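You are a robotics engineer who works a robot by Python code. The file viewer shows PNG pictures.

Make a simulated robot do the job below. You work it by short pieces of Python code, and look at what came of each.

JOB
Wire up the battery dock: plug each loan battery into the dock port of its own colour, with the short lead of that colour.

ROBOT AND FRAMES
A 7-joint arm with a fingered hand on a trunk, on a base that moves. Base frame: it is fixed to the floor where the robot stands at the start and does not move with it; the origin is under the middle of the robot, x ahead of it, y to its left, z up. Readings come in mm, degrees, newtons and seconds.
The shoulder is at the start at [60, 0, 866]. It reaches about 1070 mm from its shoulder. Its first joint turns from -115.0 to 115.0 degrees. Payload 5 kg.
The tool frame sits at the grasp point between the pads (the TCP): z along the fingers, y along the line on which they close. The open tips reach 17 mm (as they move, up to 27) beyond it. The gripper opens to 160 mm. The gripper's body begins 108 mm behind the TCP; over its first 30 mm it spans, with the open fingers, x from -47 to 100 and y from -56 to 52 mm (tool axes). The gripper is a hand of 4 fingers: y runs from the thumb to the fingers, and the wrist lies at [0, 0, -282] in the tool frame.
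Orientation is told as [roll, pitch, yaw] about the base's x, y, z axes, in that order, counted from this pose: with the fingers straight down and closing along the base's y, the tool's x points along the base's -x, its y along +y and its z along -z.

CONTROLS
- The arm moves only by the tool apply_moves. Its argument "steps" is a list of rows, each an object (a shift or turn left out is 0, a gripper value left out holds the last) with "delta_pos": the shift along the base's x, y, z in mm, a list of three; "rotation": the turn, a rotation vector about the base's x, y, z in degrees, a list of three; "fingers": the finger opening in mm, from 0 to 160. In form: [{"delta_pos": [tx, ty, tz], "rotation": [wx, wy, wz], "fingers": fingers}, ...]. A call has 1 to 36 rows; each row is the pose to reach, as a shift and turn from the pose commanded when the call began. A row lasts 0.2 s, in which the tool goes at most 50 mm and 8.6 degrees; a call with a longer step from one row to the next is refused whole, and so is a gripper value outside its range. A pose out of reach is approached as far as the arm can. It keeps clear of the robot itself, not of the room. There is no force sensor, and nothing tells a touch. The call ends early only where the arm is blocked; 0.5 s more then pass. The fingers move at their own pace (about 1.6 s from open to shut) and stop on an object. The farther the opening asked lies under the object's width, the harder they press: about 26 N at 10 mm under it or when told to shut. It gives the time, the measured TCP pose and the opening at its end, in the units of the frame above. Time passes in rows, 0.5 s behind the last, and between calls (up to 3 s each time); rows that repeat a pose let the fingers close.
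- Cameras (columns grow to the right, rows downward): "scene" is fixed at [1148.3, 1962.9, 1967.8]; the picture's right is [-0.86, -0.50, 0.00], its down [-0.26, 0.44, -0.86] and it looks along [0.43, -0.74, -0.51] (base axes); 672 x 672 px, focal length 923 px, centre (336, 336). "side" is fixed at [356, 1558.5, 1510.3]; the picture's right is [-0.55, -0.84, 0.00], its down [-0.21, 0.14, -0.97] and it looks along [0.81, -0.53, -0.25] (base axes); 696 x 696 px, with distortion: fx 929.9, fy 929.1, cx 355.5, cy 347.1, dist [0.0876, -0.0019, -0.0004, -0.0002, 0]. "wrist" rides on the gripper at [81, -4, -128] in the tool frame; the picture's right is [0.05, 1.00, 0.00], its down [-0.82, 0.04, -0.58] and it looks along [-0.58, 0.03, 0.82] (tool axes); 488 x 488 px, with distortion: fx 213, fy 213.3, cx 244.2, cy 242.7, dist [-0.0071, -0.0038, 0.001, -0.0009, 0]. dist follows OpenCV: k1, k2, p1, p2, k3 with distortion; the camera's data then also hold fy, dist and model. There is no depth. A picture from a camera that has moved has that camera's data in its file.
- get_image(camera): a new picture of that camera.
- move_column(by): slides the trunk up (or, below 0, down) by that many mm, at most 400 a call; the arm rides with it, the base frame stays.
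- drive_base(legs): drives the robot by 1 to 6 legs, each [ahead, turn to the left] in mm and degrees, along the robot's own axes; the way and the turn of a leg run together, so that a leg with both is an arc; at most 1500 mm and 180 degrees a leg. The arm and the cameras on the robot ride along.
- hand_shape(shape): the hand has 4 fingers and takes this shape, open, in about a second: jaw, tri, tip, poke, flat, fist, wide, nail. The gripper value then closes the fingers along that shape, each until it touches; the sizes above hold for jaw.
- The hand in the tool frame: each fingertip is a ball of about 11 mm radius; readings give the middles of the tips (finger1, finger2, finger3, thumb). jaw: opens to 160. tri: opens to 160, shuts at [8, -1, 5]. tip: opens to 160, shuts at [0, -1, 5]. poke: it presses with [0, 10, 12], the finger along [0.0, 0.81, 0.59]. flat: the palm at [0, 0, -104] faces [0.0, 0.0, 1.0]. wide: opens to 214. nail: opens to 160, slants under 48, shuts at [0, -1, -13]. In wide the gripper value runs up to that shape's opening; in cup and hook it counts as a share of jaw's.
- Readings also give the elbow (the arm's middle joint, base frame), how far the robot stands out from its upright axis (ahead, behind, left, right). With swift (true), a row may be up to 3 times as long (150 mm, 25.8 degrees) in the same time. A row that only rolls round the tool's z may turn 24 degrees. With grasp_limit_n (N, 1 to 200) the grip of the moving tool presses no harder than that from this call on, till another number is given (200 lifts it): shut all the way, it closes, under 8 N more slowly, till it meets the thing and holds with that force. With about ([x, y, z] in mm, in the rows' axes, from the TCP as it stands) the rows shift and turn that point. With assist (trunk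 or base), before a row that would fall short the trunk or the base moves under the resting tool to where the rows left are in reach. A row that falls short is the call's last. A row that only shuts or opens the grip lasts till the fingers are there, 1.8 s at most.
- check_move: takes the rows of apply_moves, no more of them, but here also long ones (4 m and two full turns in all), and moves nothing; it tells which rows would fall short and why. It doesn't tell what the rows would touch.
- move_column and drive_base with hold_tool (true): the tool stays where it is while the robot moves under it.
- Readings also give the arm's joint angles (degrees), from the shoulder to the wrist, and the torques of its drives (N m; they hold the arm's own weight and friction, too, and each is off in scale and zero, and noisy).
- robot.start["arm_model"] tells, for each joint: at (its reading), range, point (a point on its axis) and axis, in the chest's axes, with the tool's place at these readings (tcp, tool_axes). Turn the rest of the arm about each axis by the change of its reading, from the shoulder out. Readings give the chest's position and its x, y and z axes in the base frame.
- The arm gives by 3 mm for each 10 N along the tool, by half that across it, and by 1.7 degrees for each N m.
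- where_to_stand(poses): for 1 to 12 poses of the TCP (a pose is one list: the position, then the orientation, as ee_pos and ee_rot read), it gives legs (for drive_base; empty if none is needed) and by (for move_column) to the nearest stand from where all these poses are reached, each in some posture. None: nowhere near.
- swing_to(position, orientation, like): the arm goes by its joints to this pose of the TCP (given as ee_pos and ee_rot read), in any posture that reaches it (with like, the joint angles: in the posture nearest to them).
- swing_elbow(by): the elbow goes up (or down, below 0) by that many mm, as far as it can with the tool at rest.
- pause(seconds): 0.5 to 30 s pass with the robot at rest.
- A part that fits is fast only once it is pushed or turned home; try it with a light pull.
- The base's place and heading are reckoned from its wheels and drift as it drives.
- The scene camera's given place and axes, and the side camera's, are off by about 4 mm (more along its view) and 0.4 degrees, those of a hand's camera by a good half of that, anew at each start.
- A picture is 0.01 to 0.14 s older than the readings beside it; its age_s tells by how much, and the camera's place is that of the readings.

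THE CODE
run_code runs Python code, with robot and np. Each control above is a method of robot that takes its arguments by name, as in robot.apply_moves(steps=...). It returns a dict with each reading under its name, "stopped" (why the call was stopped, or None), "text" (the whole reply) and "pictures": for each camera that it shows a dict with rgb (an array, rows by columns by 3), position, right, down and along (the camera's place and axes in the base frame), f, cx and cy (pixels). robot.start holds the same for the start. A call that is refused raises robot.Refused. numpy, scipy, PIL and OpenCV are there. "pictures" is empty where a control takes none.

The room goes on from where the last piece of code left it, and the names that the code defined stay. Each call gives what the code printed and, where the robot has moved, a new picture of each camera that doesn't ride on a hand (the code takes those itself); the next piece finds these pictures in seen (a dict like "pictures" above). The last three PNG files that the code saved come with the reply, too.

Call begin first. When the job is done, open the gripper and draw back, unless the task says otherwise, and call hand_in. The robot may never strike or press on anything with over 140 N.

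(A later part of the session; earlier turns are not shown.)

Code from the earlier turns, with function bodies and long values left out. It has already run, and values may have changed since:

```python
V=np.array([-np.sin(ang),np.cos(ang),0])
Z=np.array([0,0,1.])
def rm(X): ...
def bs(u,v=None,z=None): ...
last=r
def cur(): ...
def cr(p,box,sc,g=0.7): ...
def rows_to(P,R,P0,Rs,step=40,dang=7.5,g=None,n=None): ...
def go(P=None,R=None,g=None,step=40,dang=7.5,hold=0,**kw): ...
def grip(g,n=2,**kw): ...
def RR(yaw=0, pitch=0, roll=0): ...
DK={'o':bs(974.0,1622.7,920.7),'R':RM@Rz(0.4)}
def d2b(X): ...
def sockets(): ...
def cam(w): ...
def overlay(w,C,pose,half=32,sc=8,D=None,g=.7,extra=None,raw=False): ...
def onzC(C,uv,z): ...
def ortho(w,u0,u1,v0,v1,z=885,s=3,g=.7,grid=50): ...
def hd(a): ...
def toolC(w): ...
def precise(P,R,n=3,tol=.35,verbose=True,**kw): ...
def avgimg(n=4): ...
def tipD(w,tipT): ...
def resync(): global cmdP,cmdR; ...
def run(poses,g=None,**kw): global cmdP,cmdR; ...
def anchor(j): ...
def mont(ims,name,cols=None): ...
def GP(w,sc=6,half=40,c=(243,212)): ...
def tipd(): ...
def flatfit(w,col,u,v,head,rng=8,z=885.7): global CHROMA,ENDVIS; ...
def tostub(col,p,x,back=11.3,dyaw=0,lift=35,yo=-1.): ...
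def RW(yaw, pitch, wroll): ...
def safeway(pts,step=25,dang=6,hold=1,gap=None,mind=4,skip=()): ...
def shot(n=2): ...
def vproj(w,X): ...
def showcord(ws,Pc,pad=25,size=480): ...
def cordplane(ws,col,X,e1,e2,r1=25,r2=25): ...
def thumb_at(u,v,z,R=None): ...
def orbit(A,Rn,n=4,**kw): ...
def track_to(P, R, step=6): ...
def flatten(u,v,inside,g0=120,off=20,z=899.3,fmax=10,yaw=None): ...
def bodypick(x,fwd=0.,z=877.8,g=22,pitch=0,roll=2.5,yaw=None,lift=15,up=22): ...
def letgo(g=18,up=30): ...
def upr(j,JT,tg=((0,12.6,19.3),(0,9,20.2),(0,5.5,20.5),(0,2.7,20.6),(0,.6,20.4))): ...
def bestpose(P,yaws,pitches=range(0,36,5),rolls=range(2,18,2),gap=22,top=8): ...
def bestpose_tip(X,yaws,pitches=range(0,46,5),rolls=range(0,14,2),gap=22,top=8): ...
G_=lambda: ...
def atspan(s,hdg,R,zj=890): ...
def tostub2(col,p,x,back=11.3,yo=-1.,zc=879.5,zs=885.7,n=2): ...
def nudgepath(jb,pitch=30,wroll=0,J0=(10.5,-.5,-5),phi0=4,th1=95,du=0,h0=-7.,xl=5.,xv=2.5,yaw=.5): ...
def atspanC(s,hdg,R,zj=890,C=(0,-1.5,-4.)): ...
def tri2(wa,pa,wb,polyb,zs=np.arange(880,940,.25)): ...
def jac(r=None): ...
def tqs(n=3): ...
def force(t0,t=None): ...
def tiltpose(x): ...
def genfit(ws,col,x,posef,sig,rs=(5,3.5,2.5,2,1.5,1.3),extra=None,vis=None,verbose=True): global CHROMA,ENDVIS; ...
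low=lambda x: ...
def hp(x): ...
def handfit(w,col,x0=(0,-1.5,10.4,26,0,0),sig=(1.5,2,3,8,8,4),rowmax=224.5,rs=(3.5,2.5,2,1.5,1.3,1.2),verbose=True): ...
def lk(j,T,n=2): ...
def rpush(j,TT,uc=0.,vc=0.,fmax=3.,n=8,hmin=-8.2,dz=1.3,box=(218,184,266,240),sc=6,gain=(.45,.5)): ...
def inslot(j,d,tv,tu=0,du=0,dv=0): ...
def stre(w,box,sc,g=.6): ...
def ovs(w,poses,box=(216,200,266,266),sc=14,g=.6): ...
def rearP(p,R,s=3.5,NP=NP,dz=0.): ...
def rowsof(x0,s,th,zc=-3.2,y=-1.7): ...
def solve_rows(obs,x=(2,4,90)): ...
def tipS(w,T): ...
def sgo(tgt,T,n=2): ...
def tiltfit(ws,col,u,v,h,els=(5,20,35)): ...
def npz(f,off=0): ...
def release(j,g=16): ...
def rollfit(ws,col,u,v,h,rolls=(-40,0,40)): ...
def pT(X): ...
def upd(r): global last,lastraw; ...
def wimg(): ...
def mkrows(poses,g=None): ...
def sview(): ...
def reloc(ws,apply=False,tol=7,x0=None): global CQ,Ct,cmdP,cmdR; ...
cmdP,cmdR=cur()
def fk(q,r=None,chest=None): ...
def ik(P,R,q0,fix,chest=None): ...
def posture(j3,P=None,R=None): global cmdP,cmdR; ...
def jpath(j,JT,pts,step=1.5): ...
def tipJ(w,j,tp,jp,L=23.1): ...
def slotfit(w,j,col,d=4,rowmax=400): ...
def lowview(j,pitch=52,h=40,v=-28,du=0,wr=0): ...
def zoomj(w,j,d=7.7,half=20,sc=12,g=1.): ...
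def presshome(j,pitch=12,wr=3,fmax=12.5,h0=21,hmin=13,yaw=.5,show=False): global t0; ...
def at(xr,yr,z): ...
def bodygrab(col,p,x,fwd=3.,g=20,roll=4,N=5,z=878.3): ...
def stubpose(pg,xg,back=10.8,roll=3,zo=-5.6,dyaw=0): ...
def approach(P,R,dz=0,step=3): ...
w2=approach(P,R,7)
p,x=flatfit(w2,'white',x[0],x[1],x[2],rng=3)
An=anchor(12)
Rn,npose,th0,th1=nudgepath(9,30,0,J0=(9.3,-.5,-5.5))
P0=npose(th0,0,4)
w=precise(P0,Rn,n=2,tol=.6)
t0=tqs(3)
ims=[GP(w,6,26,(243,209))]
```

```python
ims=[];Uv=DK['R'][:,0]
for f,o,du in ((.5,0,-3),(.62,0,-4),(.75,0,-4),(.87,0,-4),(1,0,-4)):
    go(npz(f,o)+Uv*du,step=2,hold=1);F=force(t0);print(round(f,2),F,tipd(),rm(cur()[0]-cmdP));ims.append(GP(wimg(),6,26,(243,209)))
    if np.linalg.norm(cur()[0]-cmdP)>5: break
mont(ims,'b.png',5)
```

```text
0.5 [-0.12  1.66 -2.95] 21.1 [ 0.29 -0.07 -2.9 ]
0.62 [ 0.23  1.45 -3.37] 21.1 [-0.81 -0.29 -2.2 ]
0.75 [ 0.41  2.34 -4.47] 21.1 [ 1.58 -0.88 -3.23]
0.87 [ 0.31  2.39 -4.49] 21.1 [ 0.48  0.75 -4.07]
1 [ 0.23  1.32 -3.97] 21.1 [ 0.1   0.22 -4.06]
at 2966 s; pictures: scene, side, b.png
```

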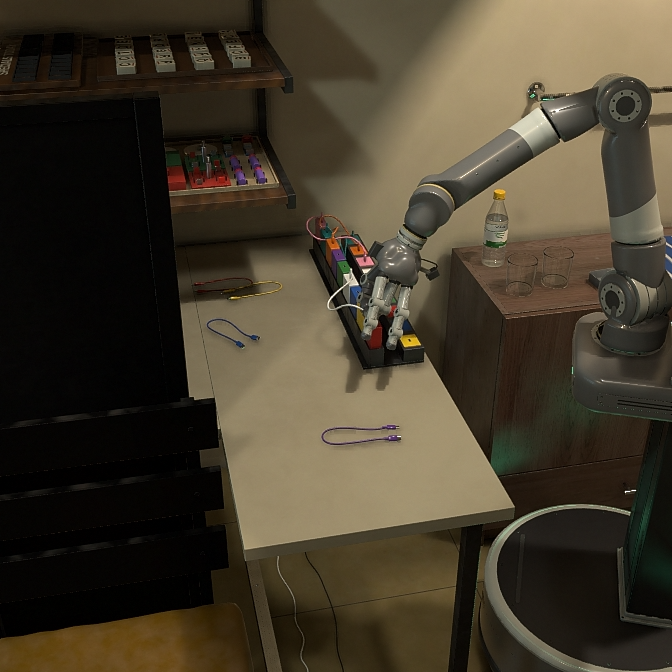

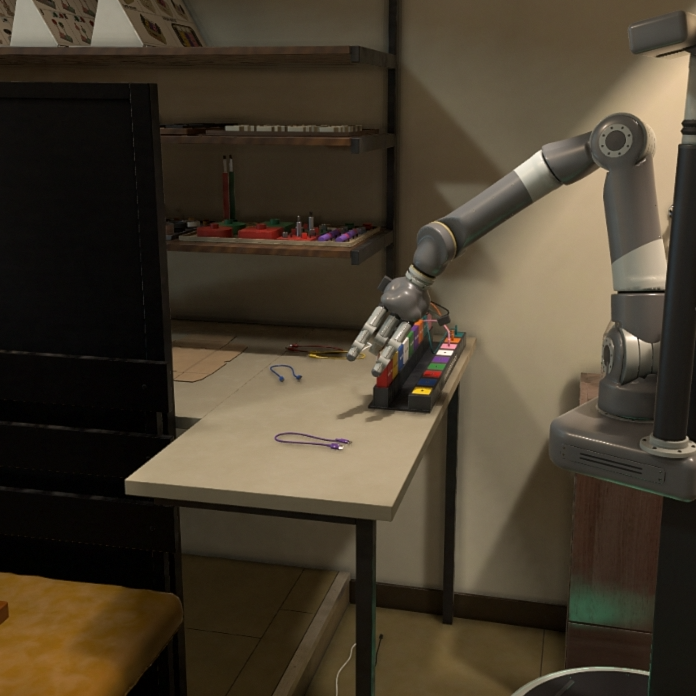

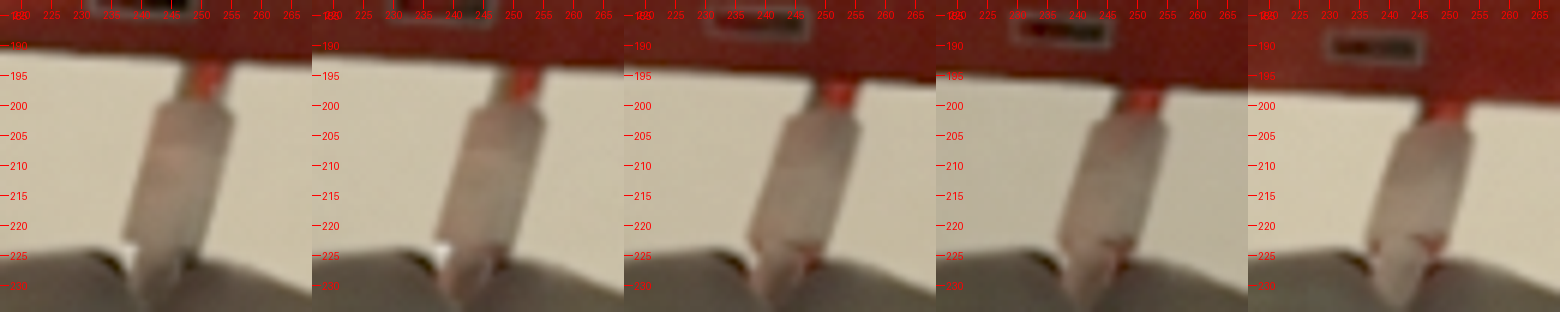

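```python
ims=[];t0=tqs(2)
for f,o,du in ((1,-2,-4),(1,-3.5,-4),(1,-5,-4),(1,-6.5,-4)):
    go(npz(f,o)+Uv*du,step=2,hold=2);F=force(t0);w=shot(1);print(o,F,tipd(),tipD(w,np.array([9.3,-.5,-5.5]))-sockets()[9]);ims.append(GP(w,8,26,(243,209)))
    if F[1]<-3: break
mont(ims,'b.png',5)
```

```text
-2 [ 0.48 -0.37  0.07] 21.1 [-3.39  8.23 20.32]
-3.5 [ 0.53  1.   -0.64] 21.1 [-3.56  6.57 20.04]
-5 [ 0.43  1.09 -1.56] 21.1 [-3.86  5.37 20.12]
-6.5 [ 0.5   0.31 -0.42] 21.1 [-4.05  3.32 20.28]
at 2970 s; pictures: scene, side, b.png
```

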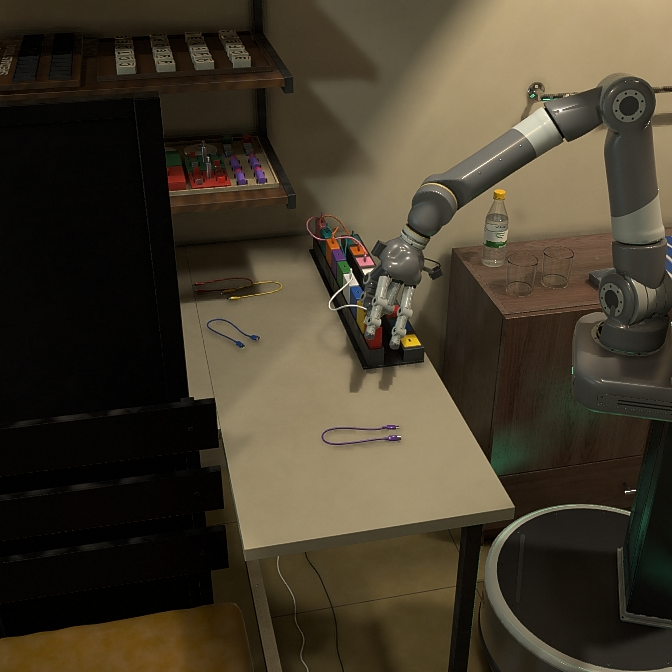

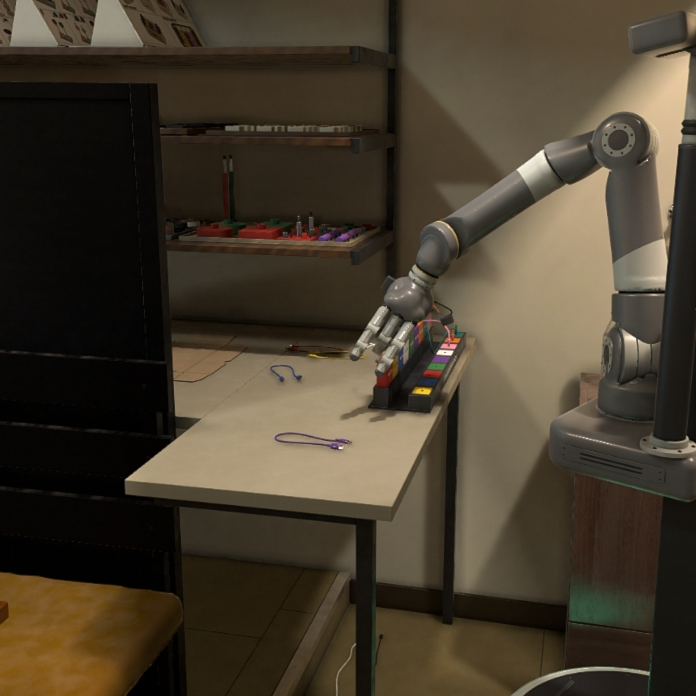

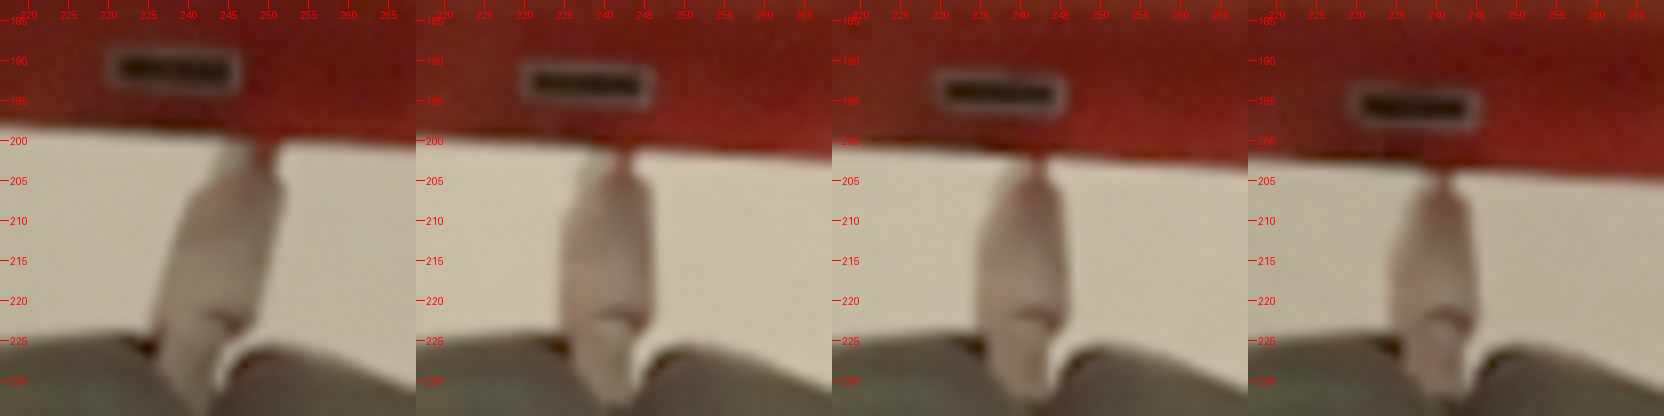

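```python
ims=[]
for d in (V*6,V*8,Z*12):
    go(cmdP+d,step=2.5,hold=3);w=avgimg(2);ims.append(GP(w,8,26,(243,209)));print(tipd())
mont(ims,'b.png',5)
```

```text
21.1
21.1
21.1
at 2974 s; pictures: scene, side, b.png
```

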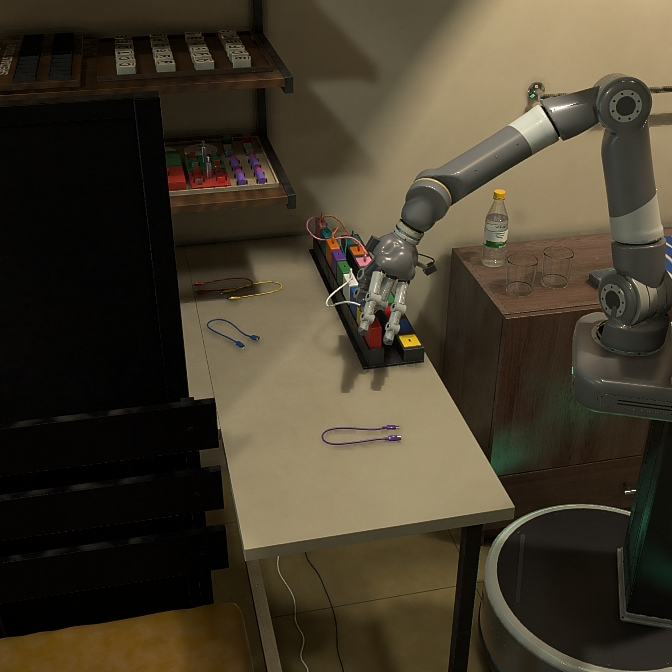

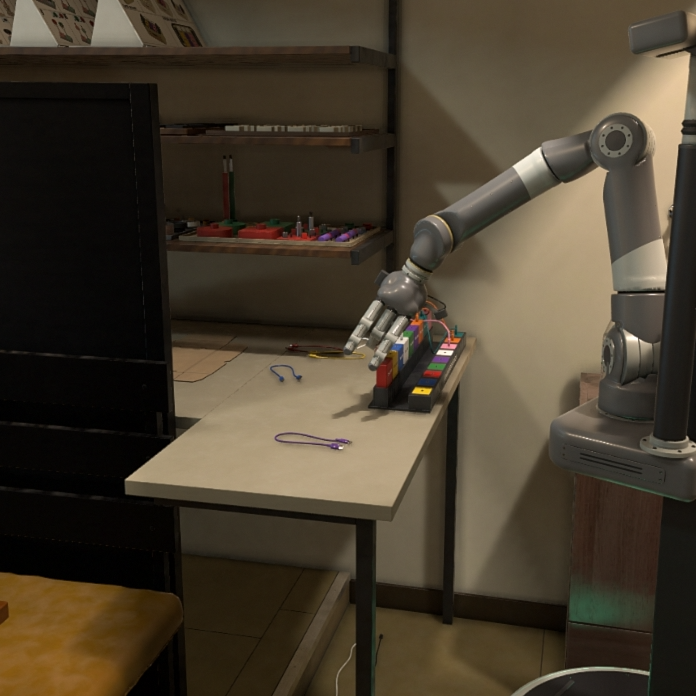

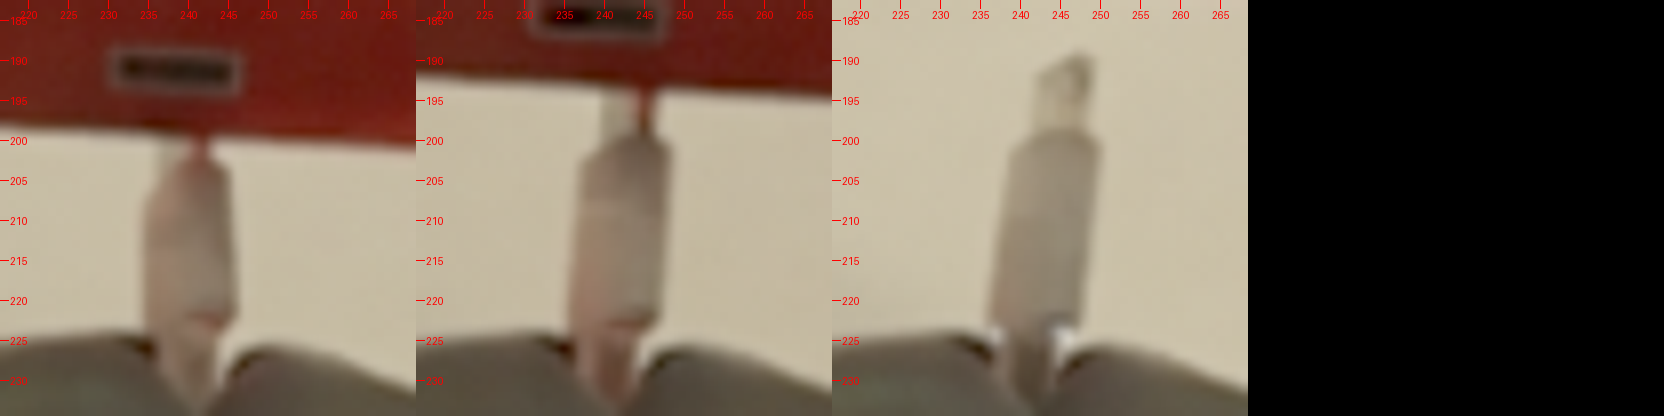

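```python
N0=np.array([0,-1.,-5.]);R2=RW(.5,10,0)
go(d2b(sockets()[9]+[0,42,30])-R2@N0,R2,step=6,dang=4,hold=1);grip(0,3,grasp_limit_n=9)
ims=[]
for pts in ([(0,40,18)],[(0,28,22)],[(0,18,24)],[(0,12,24)],[(0,7,23)],[(0,3,21.5)]):
    w,t_=jpath(9,N0,pts,2);print(t_,tipd());ims.append(GP(w,7,26,(243,214)))
mont(ims,'b.png',3)
```

```text
[-0.48 40.15 17.93] 19.0
[-0.86 28.57 24.39] 19.0
[-0.44 17.06 26.78] 19.4
[ 1.78 11.59 26.12] 19.2
[ 1.07  7.43 25.14] 19.2
[-2.13  3.48 13.85] 20.2
at 2986 s; pictures: scene, side, b.png
```

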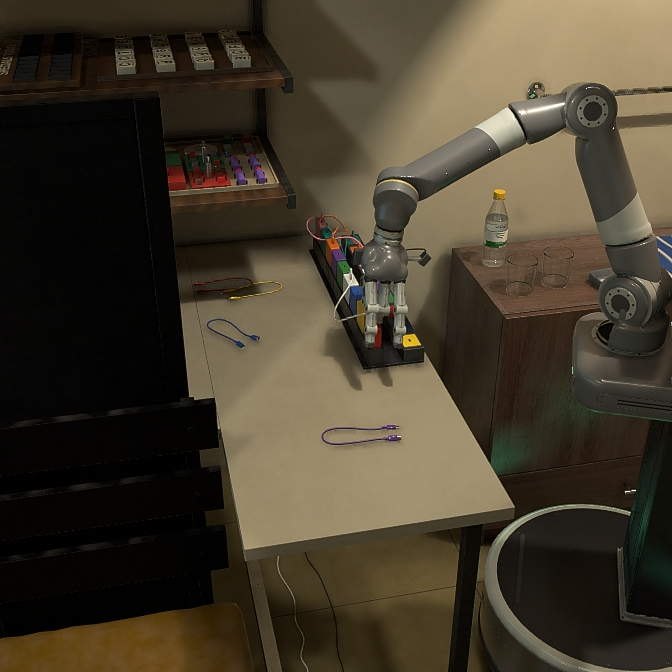

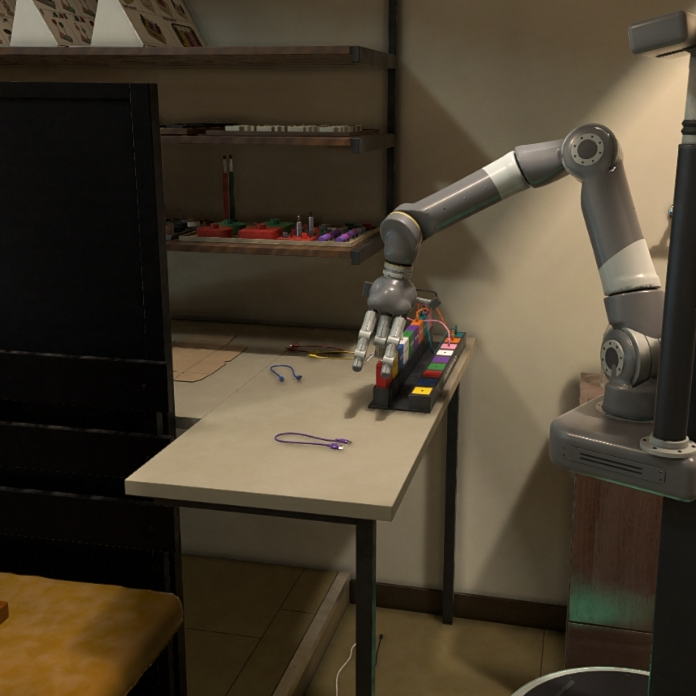

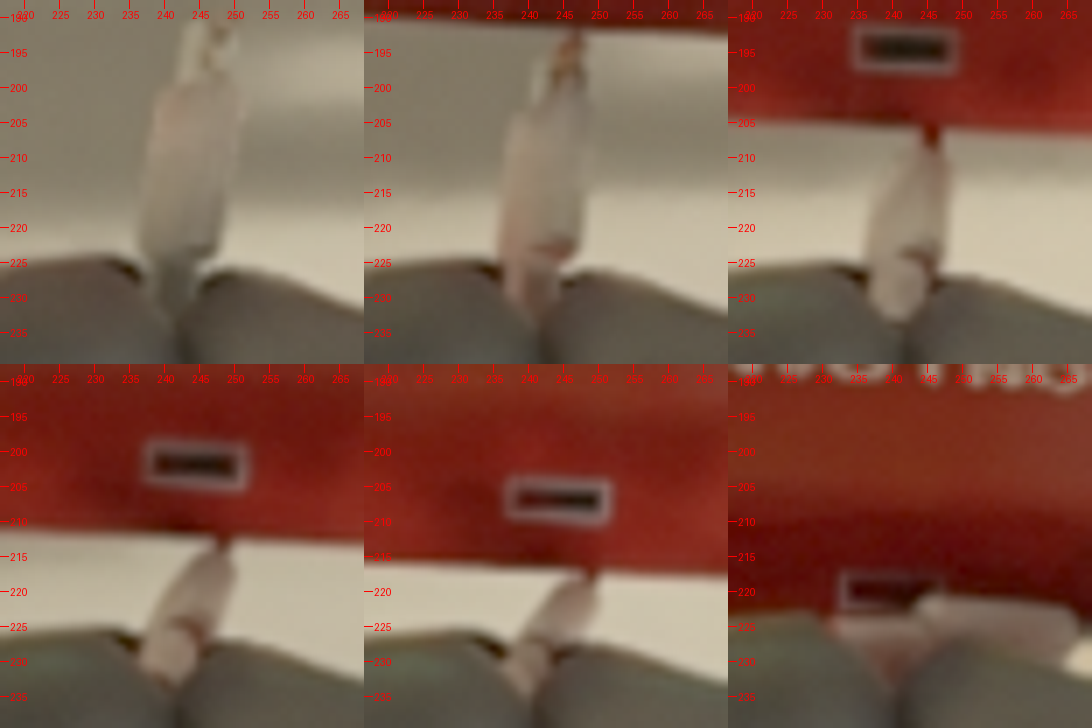

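```python
resync();ims=[]
for d in (Z*8,Z*10,Z*10):
    go(cmdP+d,step=2.5,hold=3);w=avgimg(2);ims.append(GP(w,7,30,(243,214)));print(tipd())
go(cmdP,RW(.5,28,0),dang=3,hold=4);w=avgimg(2);ims.append(GP(w,7,30,(243,214)))
mont(ims,'b.png',4)
```

```text
20.9
20.7
18.7
at 2994 s; pictures: scene, side, b.png
```

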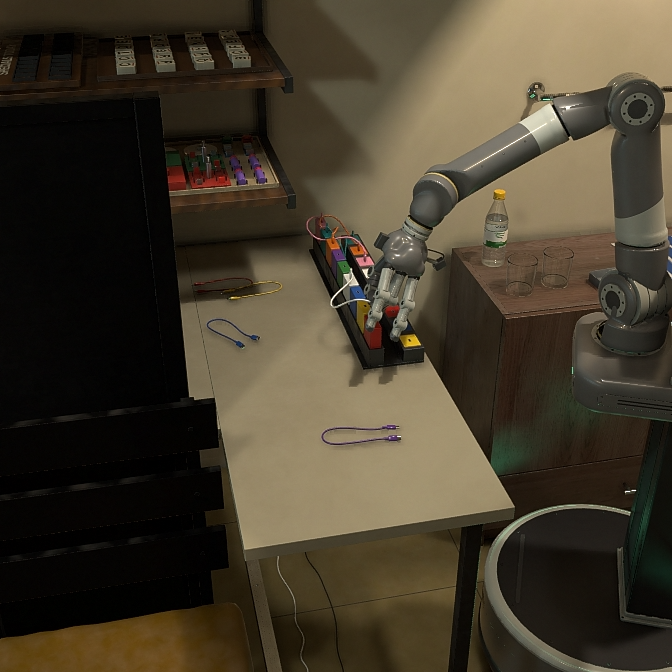

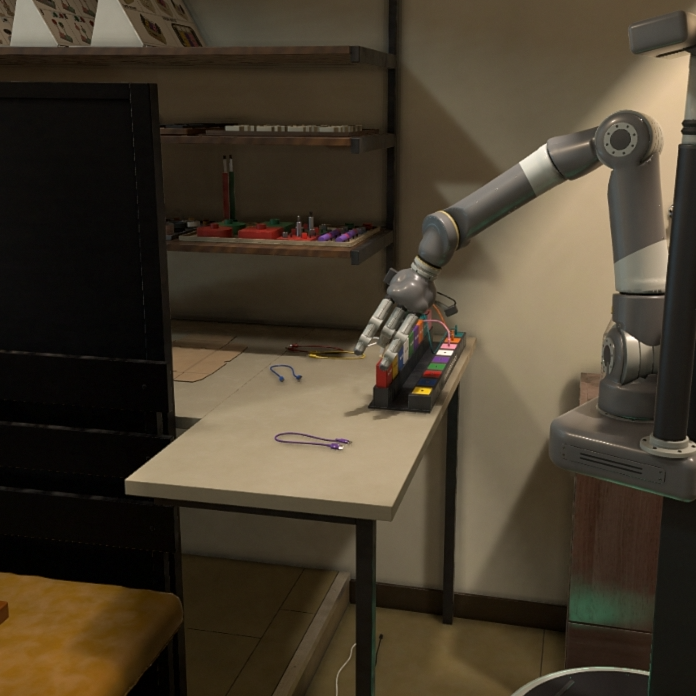

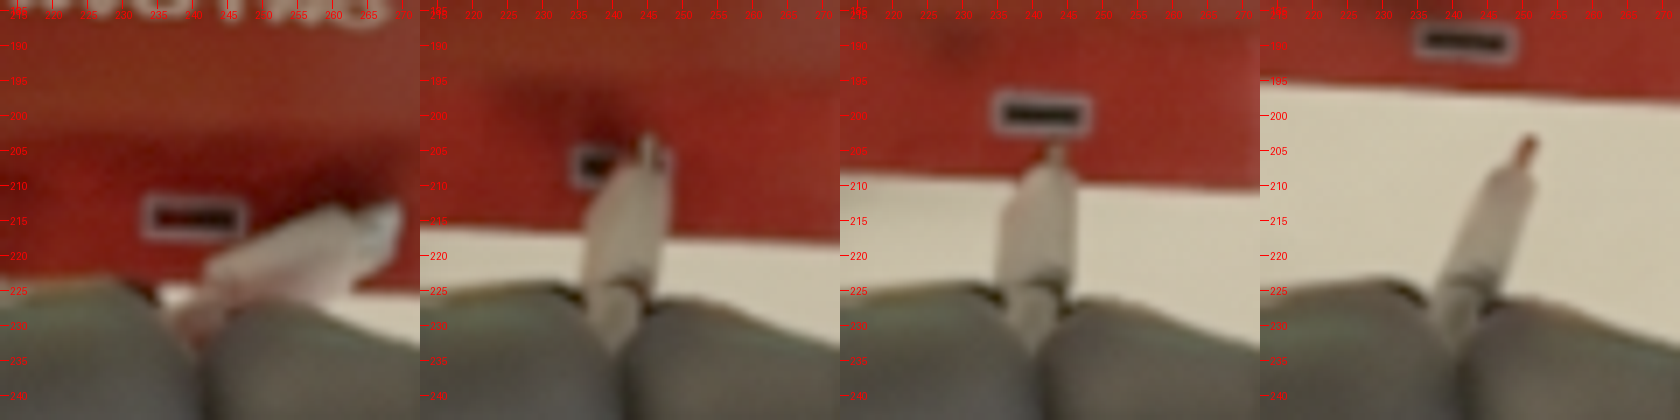

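```python
grip(0,2,grasp_limit_n=5)
def jabs(j,T,pts,step=2,hold=2):
    # like jpath, but with a fixed command offset (no creep when something props the hand)
    ps=[];p0=(cmdP,cmdR)
    for q in pts:
        p=(d2b(sockets()[j]+np.array(q,float))-cmdR@T+joff,cmdR);ps+=rows_to(p[0],p[1],*p0,step,6);p0=p
    run(ps+ps[-1:]*hold);return lk(j,T,2)
def setoff(j,T):
    global joff
    w,t_=lk(j,T,2);joff=cmdP-toolC(w)[0];print('joff',rm(joff),t_)
setoff(9,N0);ims=[]
for pts in ([(0,-30,42),(0,-30,21)],[(0,-18,20)],[(0,-10,20)],[(0,-3,19.5)],[(0,3,19)],[(0,8,18.5)]):
    w,t_=jabs(9,N0,pts,2.5);print(t_,tipd());ims.append(GP(w,7,28,(243,210)))
mont(ims,'b.png',3)
```

```text
joff [-0.63  0.03  1.32] [-1.54  1.92 40.02]
[ -0.25 -30.99  20.71] 20.299999999999997
[ -0.46 -18.72  18.95] 20.299999999999997
[  0.27 -10.89  20.02] 21.5
[-0.68 -3.88 19.58] 21.5
[-0.11  2.04 18.42] 21.5
[-0.03  7.28 18.3 ] 21.5
at 3011 s; pictures: scene, side, b.png
```

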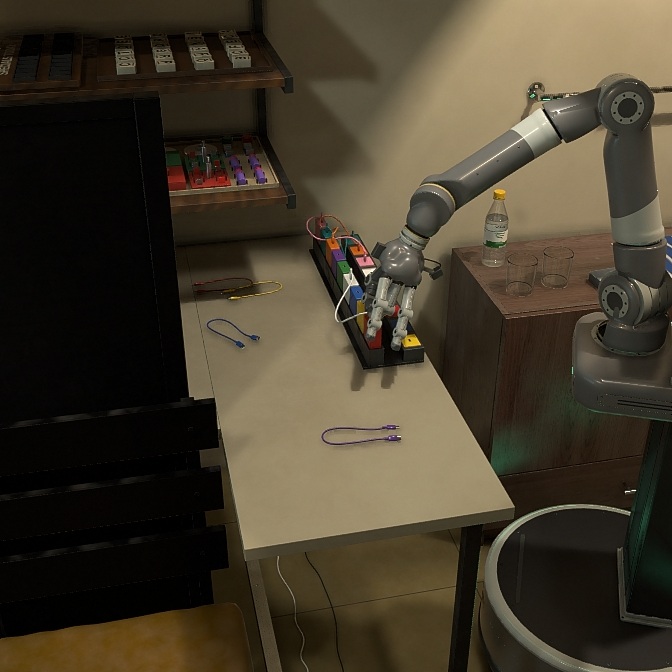

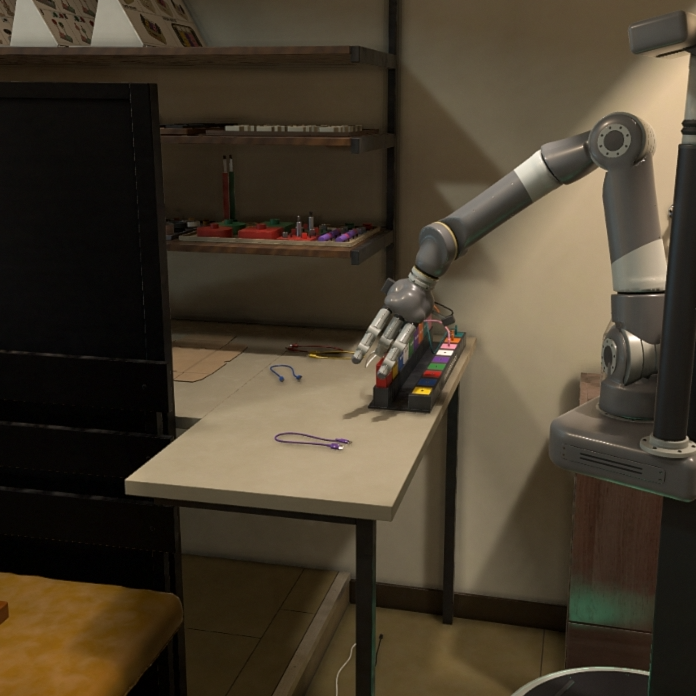

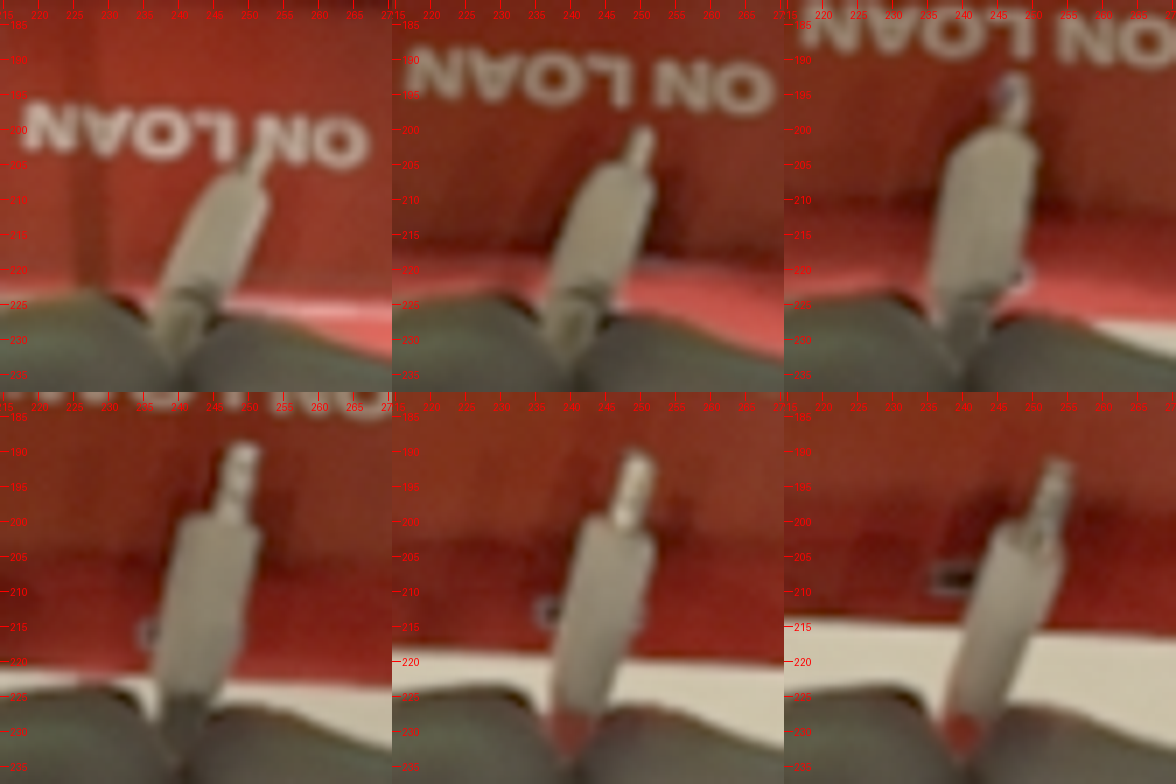

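```python
safeway([(cmdP+Z*30+V*10,cmdR),(bs(1000,1770,1050),RR(-10,20,2)),(bs(1015,1780,1050),RR(-60,8,3)),(bs(1025,1795,1040),RR(-105,0,5)),(bs(1020,1806,990),RR(-127,0,6)),(bs(1008,1815,905),RR(-127,0,11))],step=12,dang=5,hold=2)
ims=[GP(wimg(),6,34)];print(tipd(),last['joint angles'])
Q=cmdP.copy();Q[2]=881.5;go(Q,step=3,hold=1);ims.append(GP(wimg(),6,34));print(rm(cur()[0]))
grip(16,5,grasp_limit_n=200);go(cmdP+Z*16,step=5);go(cmdP,RR(-127,0,3),dang=3,hold=2)
w1=avgimg(3);mont(ims+[GP(w1,6,34),cr(w1,(44,100,444,400),1.3)],'b.png')
```

```text
min dock ('bats', 20.0, [0, -61, -47]) [1014.  1810.5  947.5] furn ('shelf1', 147.6, [-30, 110, -25]) [1023.  1799.4 1020. ]
21.5 [1.0, 35.2, 16.5, 88.8, -34.0, 56.6, 20.2]
[1009.89 1814.25  880.95]
at 3027 s; pictures: scene, side, b.png
```

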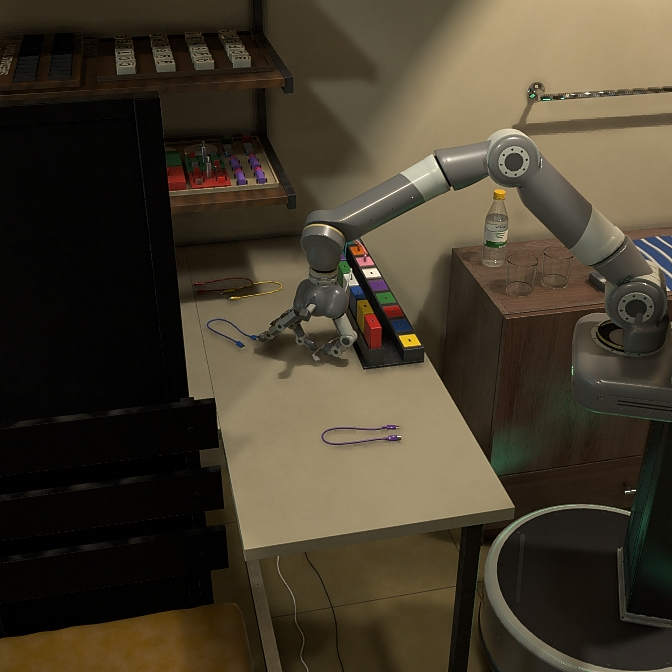

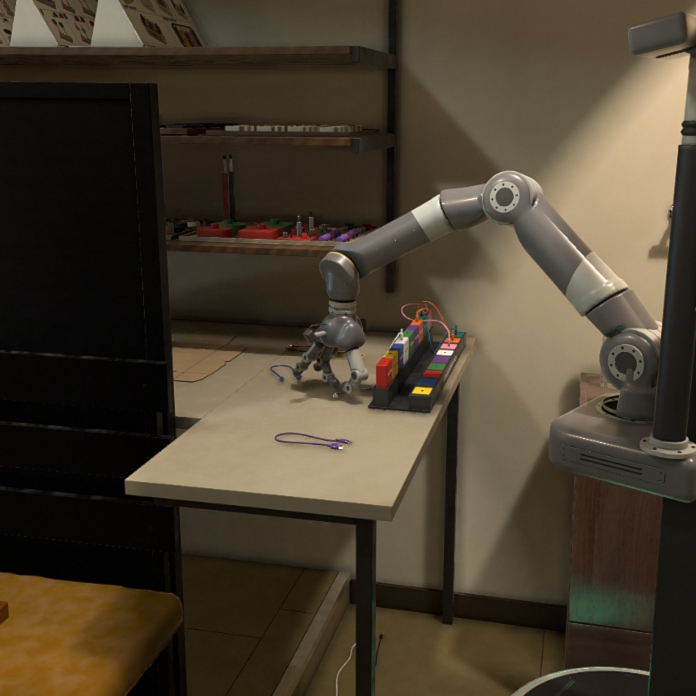

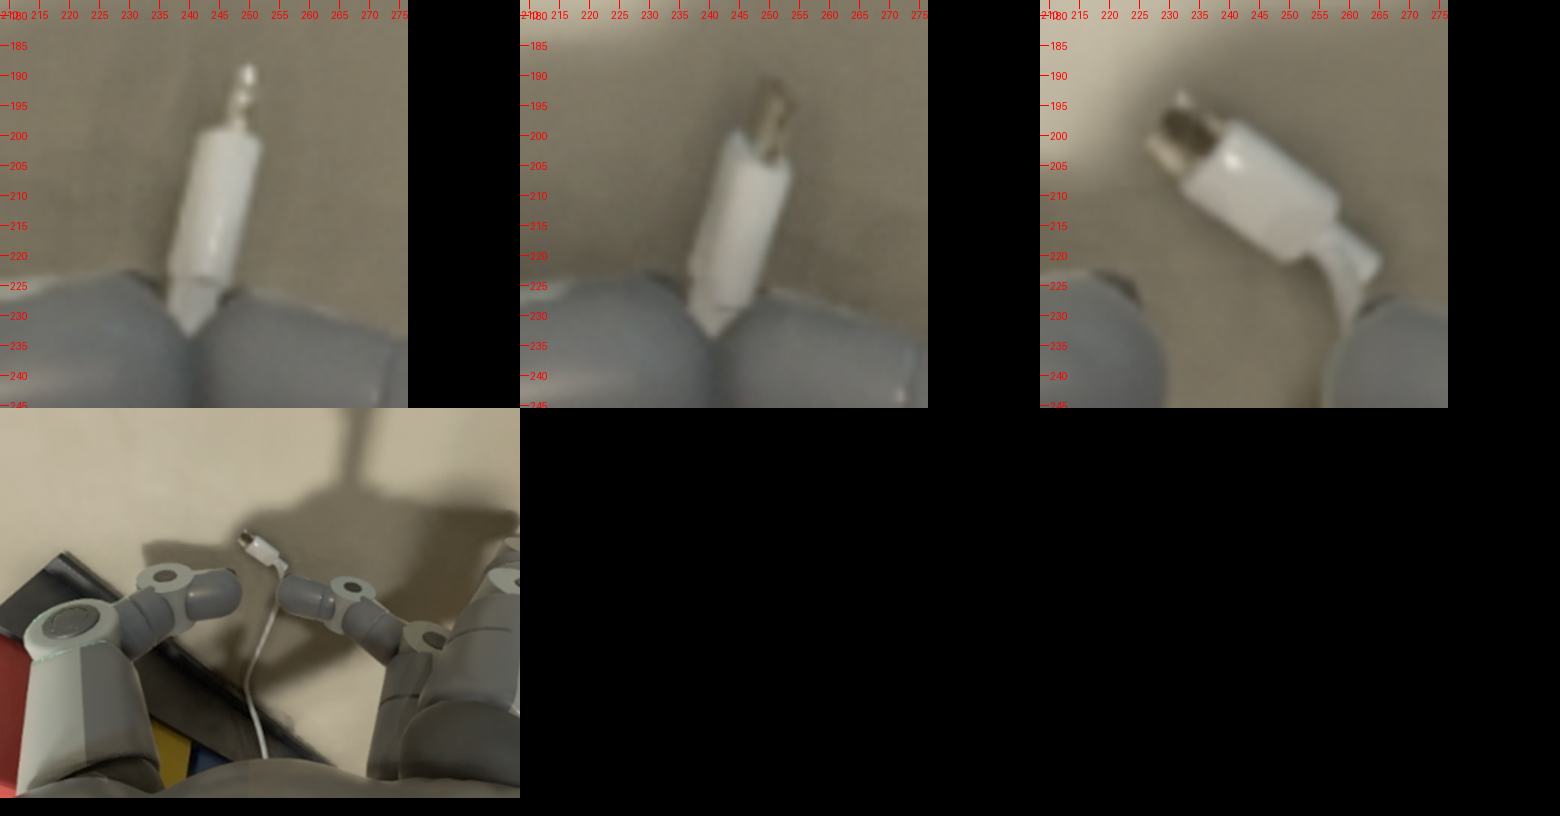

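```python
q=rm(onzC(cam(w1),(245,210),885.7));print(q)
p,x=flatfit(w1,'white',q[0],q[1],195,rng=5);Jw=p[0]-15.4*p[1][:,0]
go(Jw-hd(160)*12+Z*14,RR(-112,0,3),g=20,step=5,dang=4,hold=2);w2=avgimg(4);p,x=flatfit(w2,'white',x[0],x[1],x[2],rng=3);Jw=p[0]-15.4*p[1][:,0];print(rm(Jw))
o=ortho(w2,985,1045,1790,1850,z=884.8,s=12,g=.9,grid=10)
mont([o,overlay(w2,cam(w2),p,half=45,sc=8,g=.8)],'b.png')
```

```text
[ 998.47 1821.47  885.7 ]
coarse 0.95 [ 998.47 1821.47  885.7 ] 190.0
flat [ 999.05 1821.91  196.44] 64.8
coarse 0.95 [1000.47 1821.97  885.7 ] 191.44449287004227
flat [ 999.6  1822.3   196.91] 62.5
[1006.96 1824.54  885.7 ]
at 3028 s; pictures: scene, side, b.png
```

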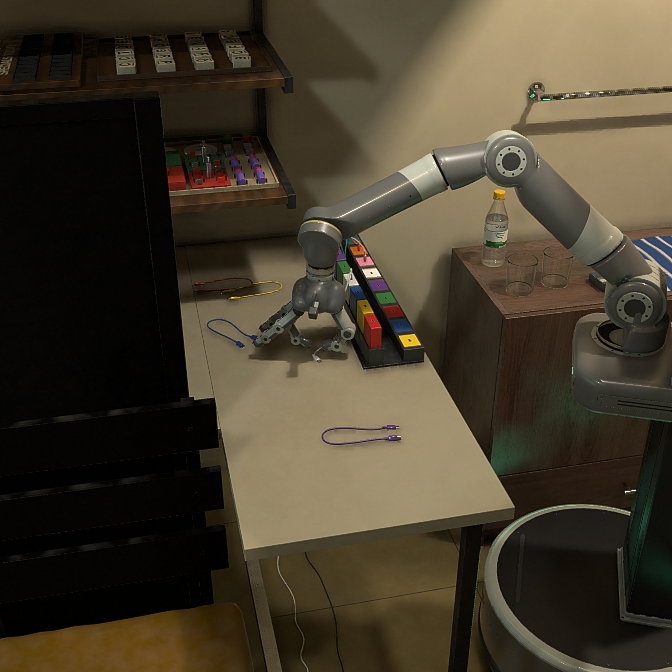

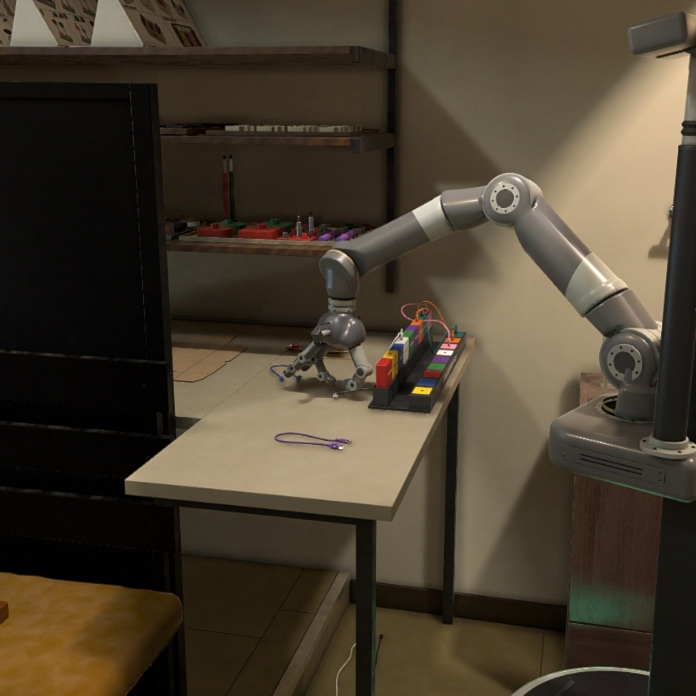

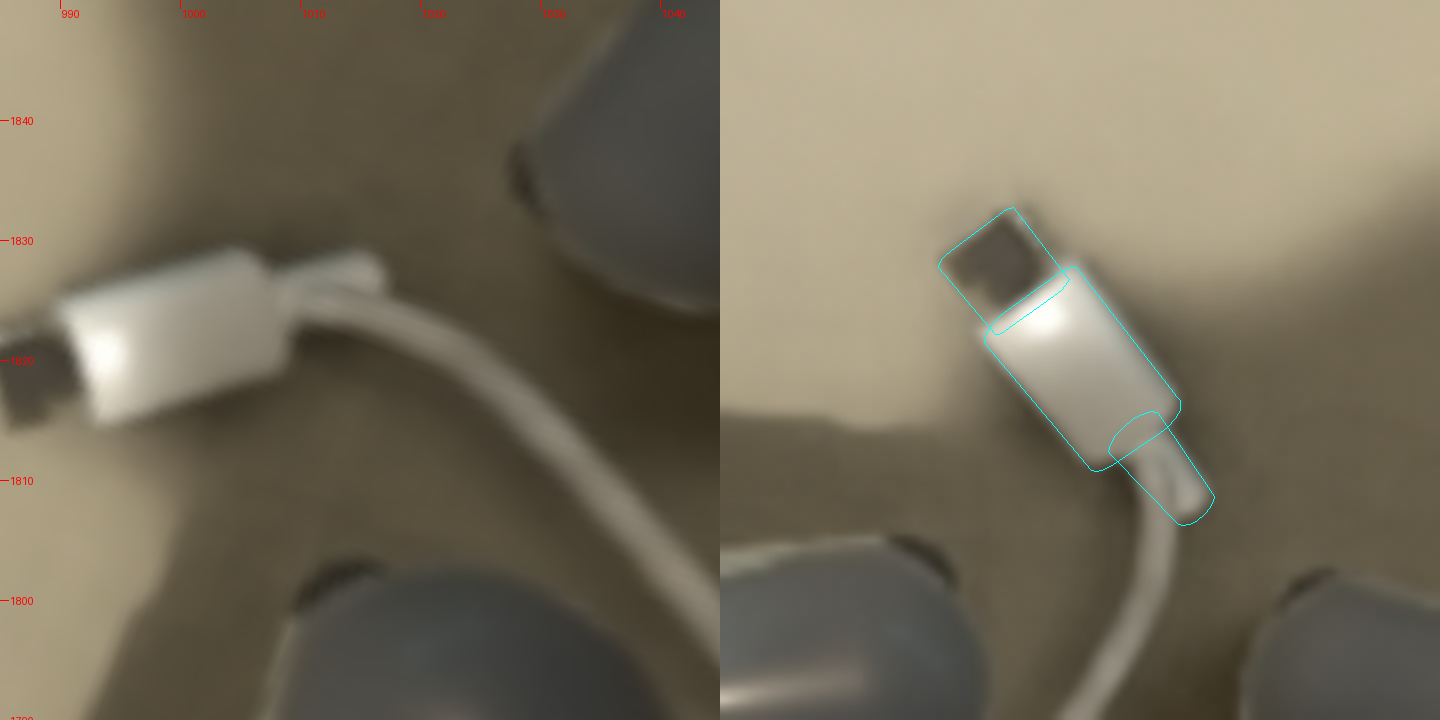

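```python
def views(X,yaw,offs=((22,10),(-22,-10)),up=26,back=4):
    ws=[]
    for lat,roll in offs:
        R=RR(yaw,0,roll);P=X+Z*up-hd(yaw-90)*back+hd(yaw+180)*0
        safeway([(P,R)],step=8,dang=4,hold=2,mind=6);ws.append(avgimg(4))
    return ws
Xp=bs(1018.5,1821.7,885.5)
go(cmdP+Z*14,step=6)
wa,wb=views(Xp,-106,offs=((0,12),(0,-9)),up=30,back=16)
mont([ortho(w_,995,1050,1795,1845,z=z_,s=9,g=.9,grid=10) for z_ in (885,889) for w_ in (wa,wb)],'b.png',2)
```

```text
min dock ('bats', 12.2, [0, -62, -47]) [1033.88 1817.29  915.5 ] furn ('shelf1', 155.4, [0, 0, -235]) [1033.88 1817.29  915.5 ]
min dock ('bats', 14.2, [0, -62, -47]) [1033.88 1817.29  915.5 ] furn ('shelf1', 123.6, [0, 0, -290]) [1033.88 1817.29  915.5 ]
at 3032 s; pictures: scene, side, b.png
```

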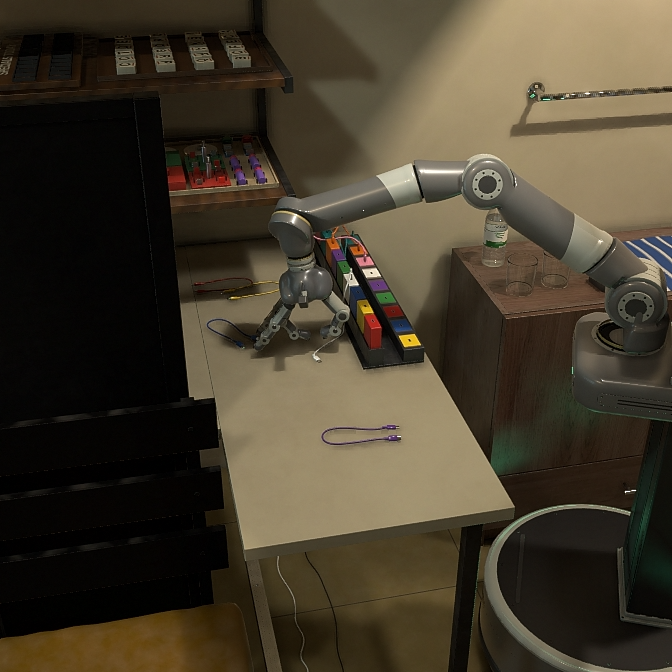

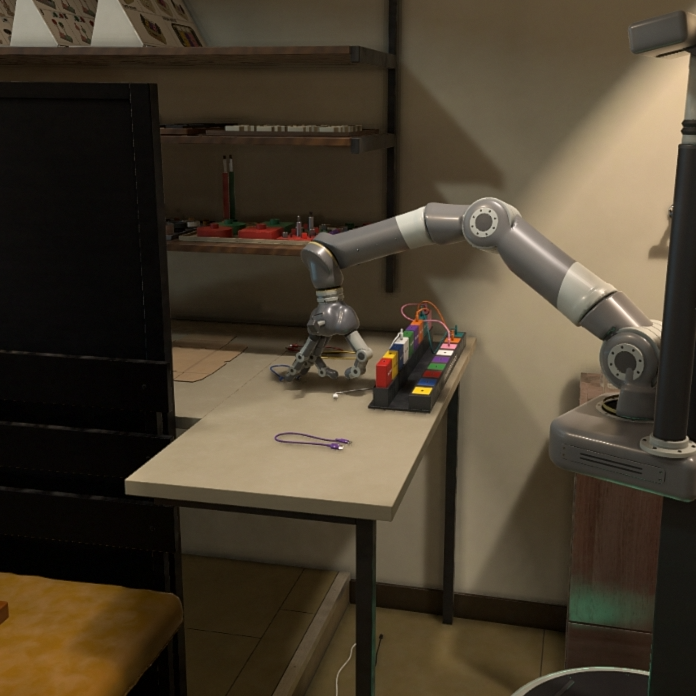

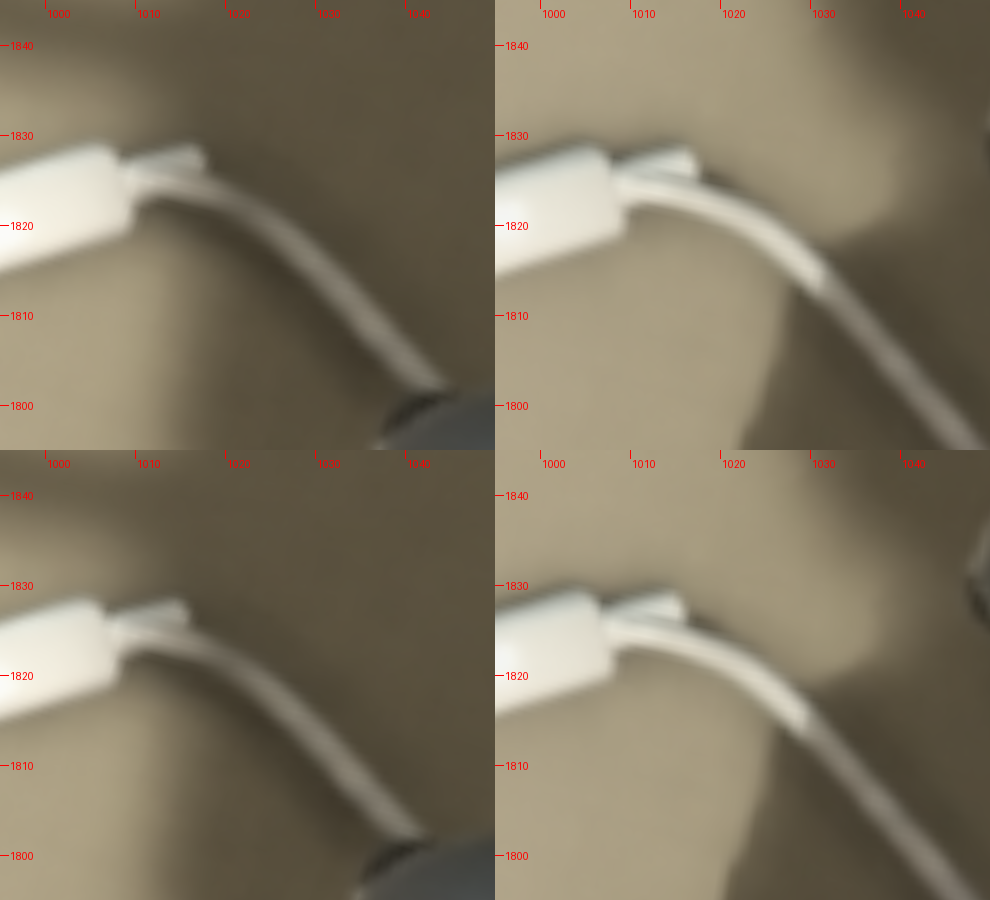

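```python
Xp=bs(1019,1822.2,887.2);R=RR(-103,4,3);P=Xp-R@np.array([0,-1.1,-5.6])
off=cmdP-cur()[0]
safeway([(P+off+Z*15,R)],step=6,dang=3,hold=1);grip(14,3)
safeway([(P+off+Z*3,R)],step=3,hold=1);e=P+Z*3-toolC(avgimg(2))[0];go(cmdP+e*.9-Z*3,step=3,hold=2)
w=avgimg(3);Pm,Rm=toolC(w);print(rm(Pm),'pinch pt',Rm.T@(Xp-Pm),'J',Rm.T@(Jw-Pm))
mont([GP(w,9,36)],'b.png')
```

```text
min dock ('bats', 26.6, [0, -62, -47]) [1018.58 1826.06  898.73] furn ('shelf1', 134.0, [0, 0, -290]) [1030.82 1819.04  912.15]
min dock ('holder', 24.5, [0, -61, -47]) [1018.58 1826.06  886.73] furn ('shelf1', 170.4, [0, 0, -235]) [1018.58 1826.06  895.73]
[1019.02 1823.94  882.37] pinch pt [-0.73 -1.47 -4.87] J [11.6  -1.89 -4.33]
at 3037 s; pictures: scene, side, b.png
```

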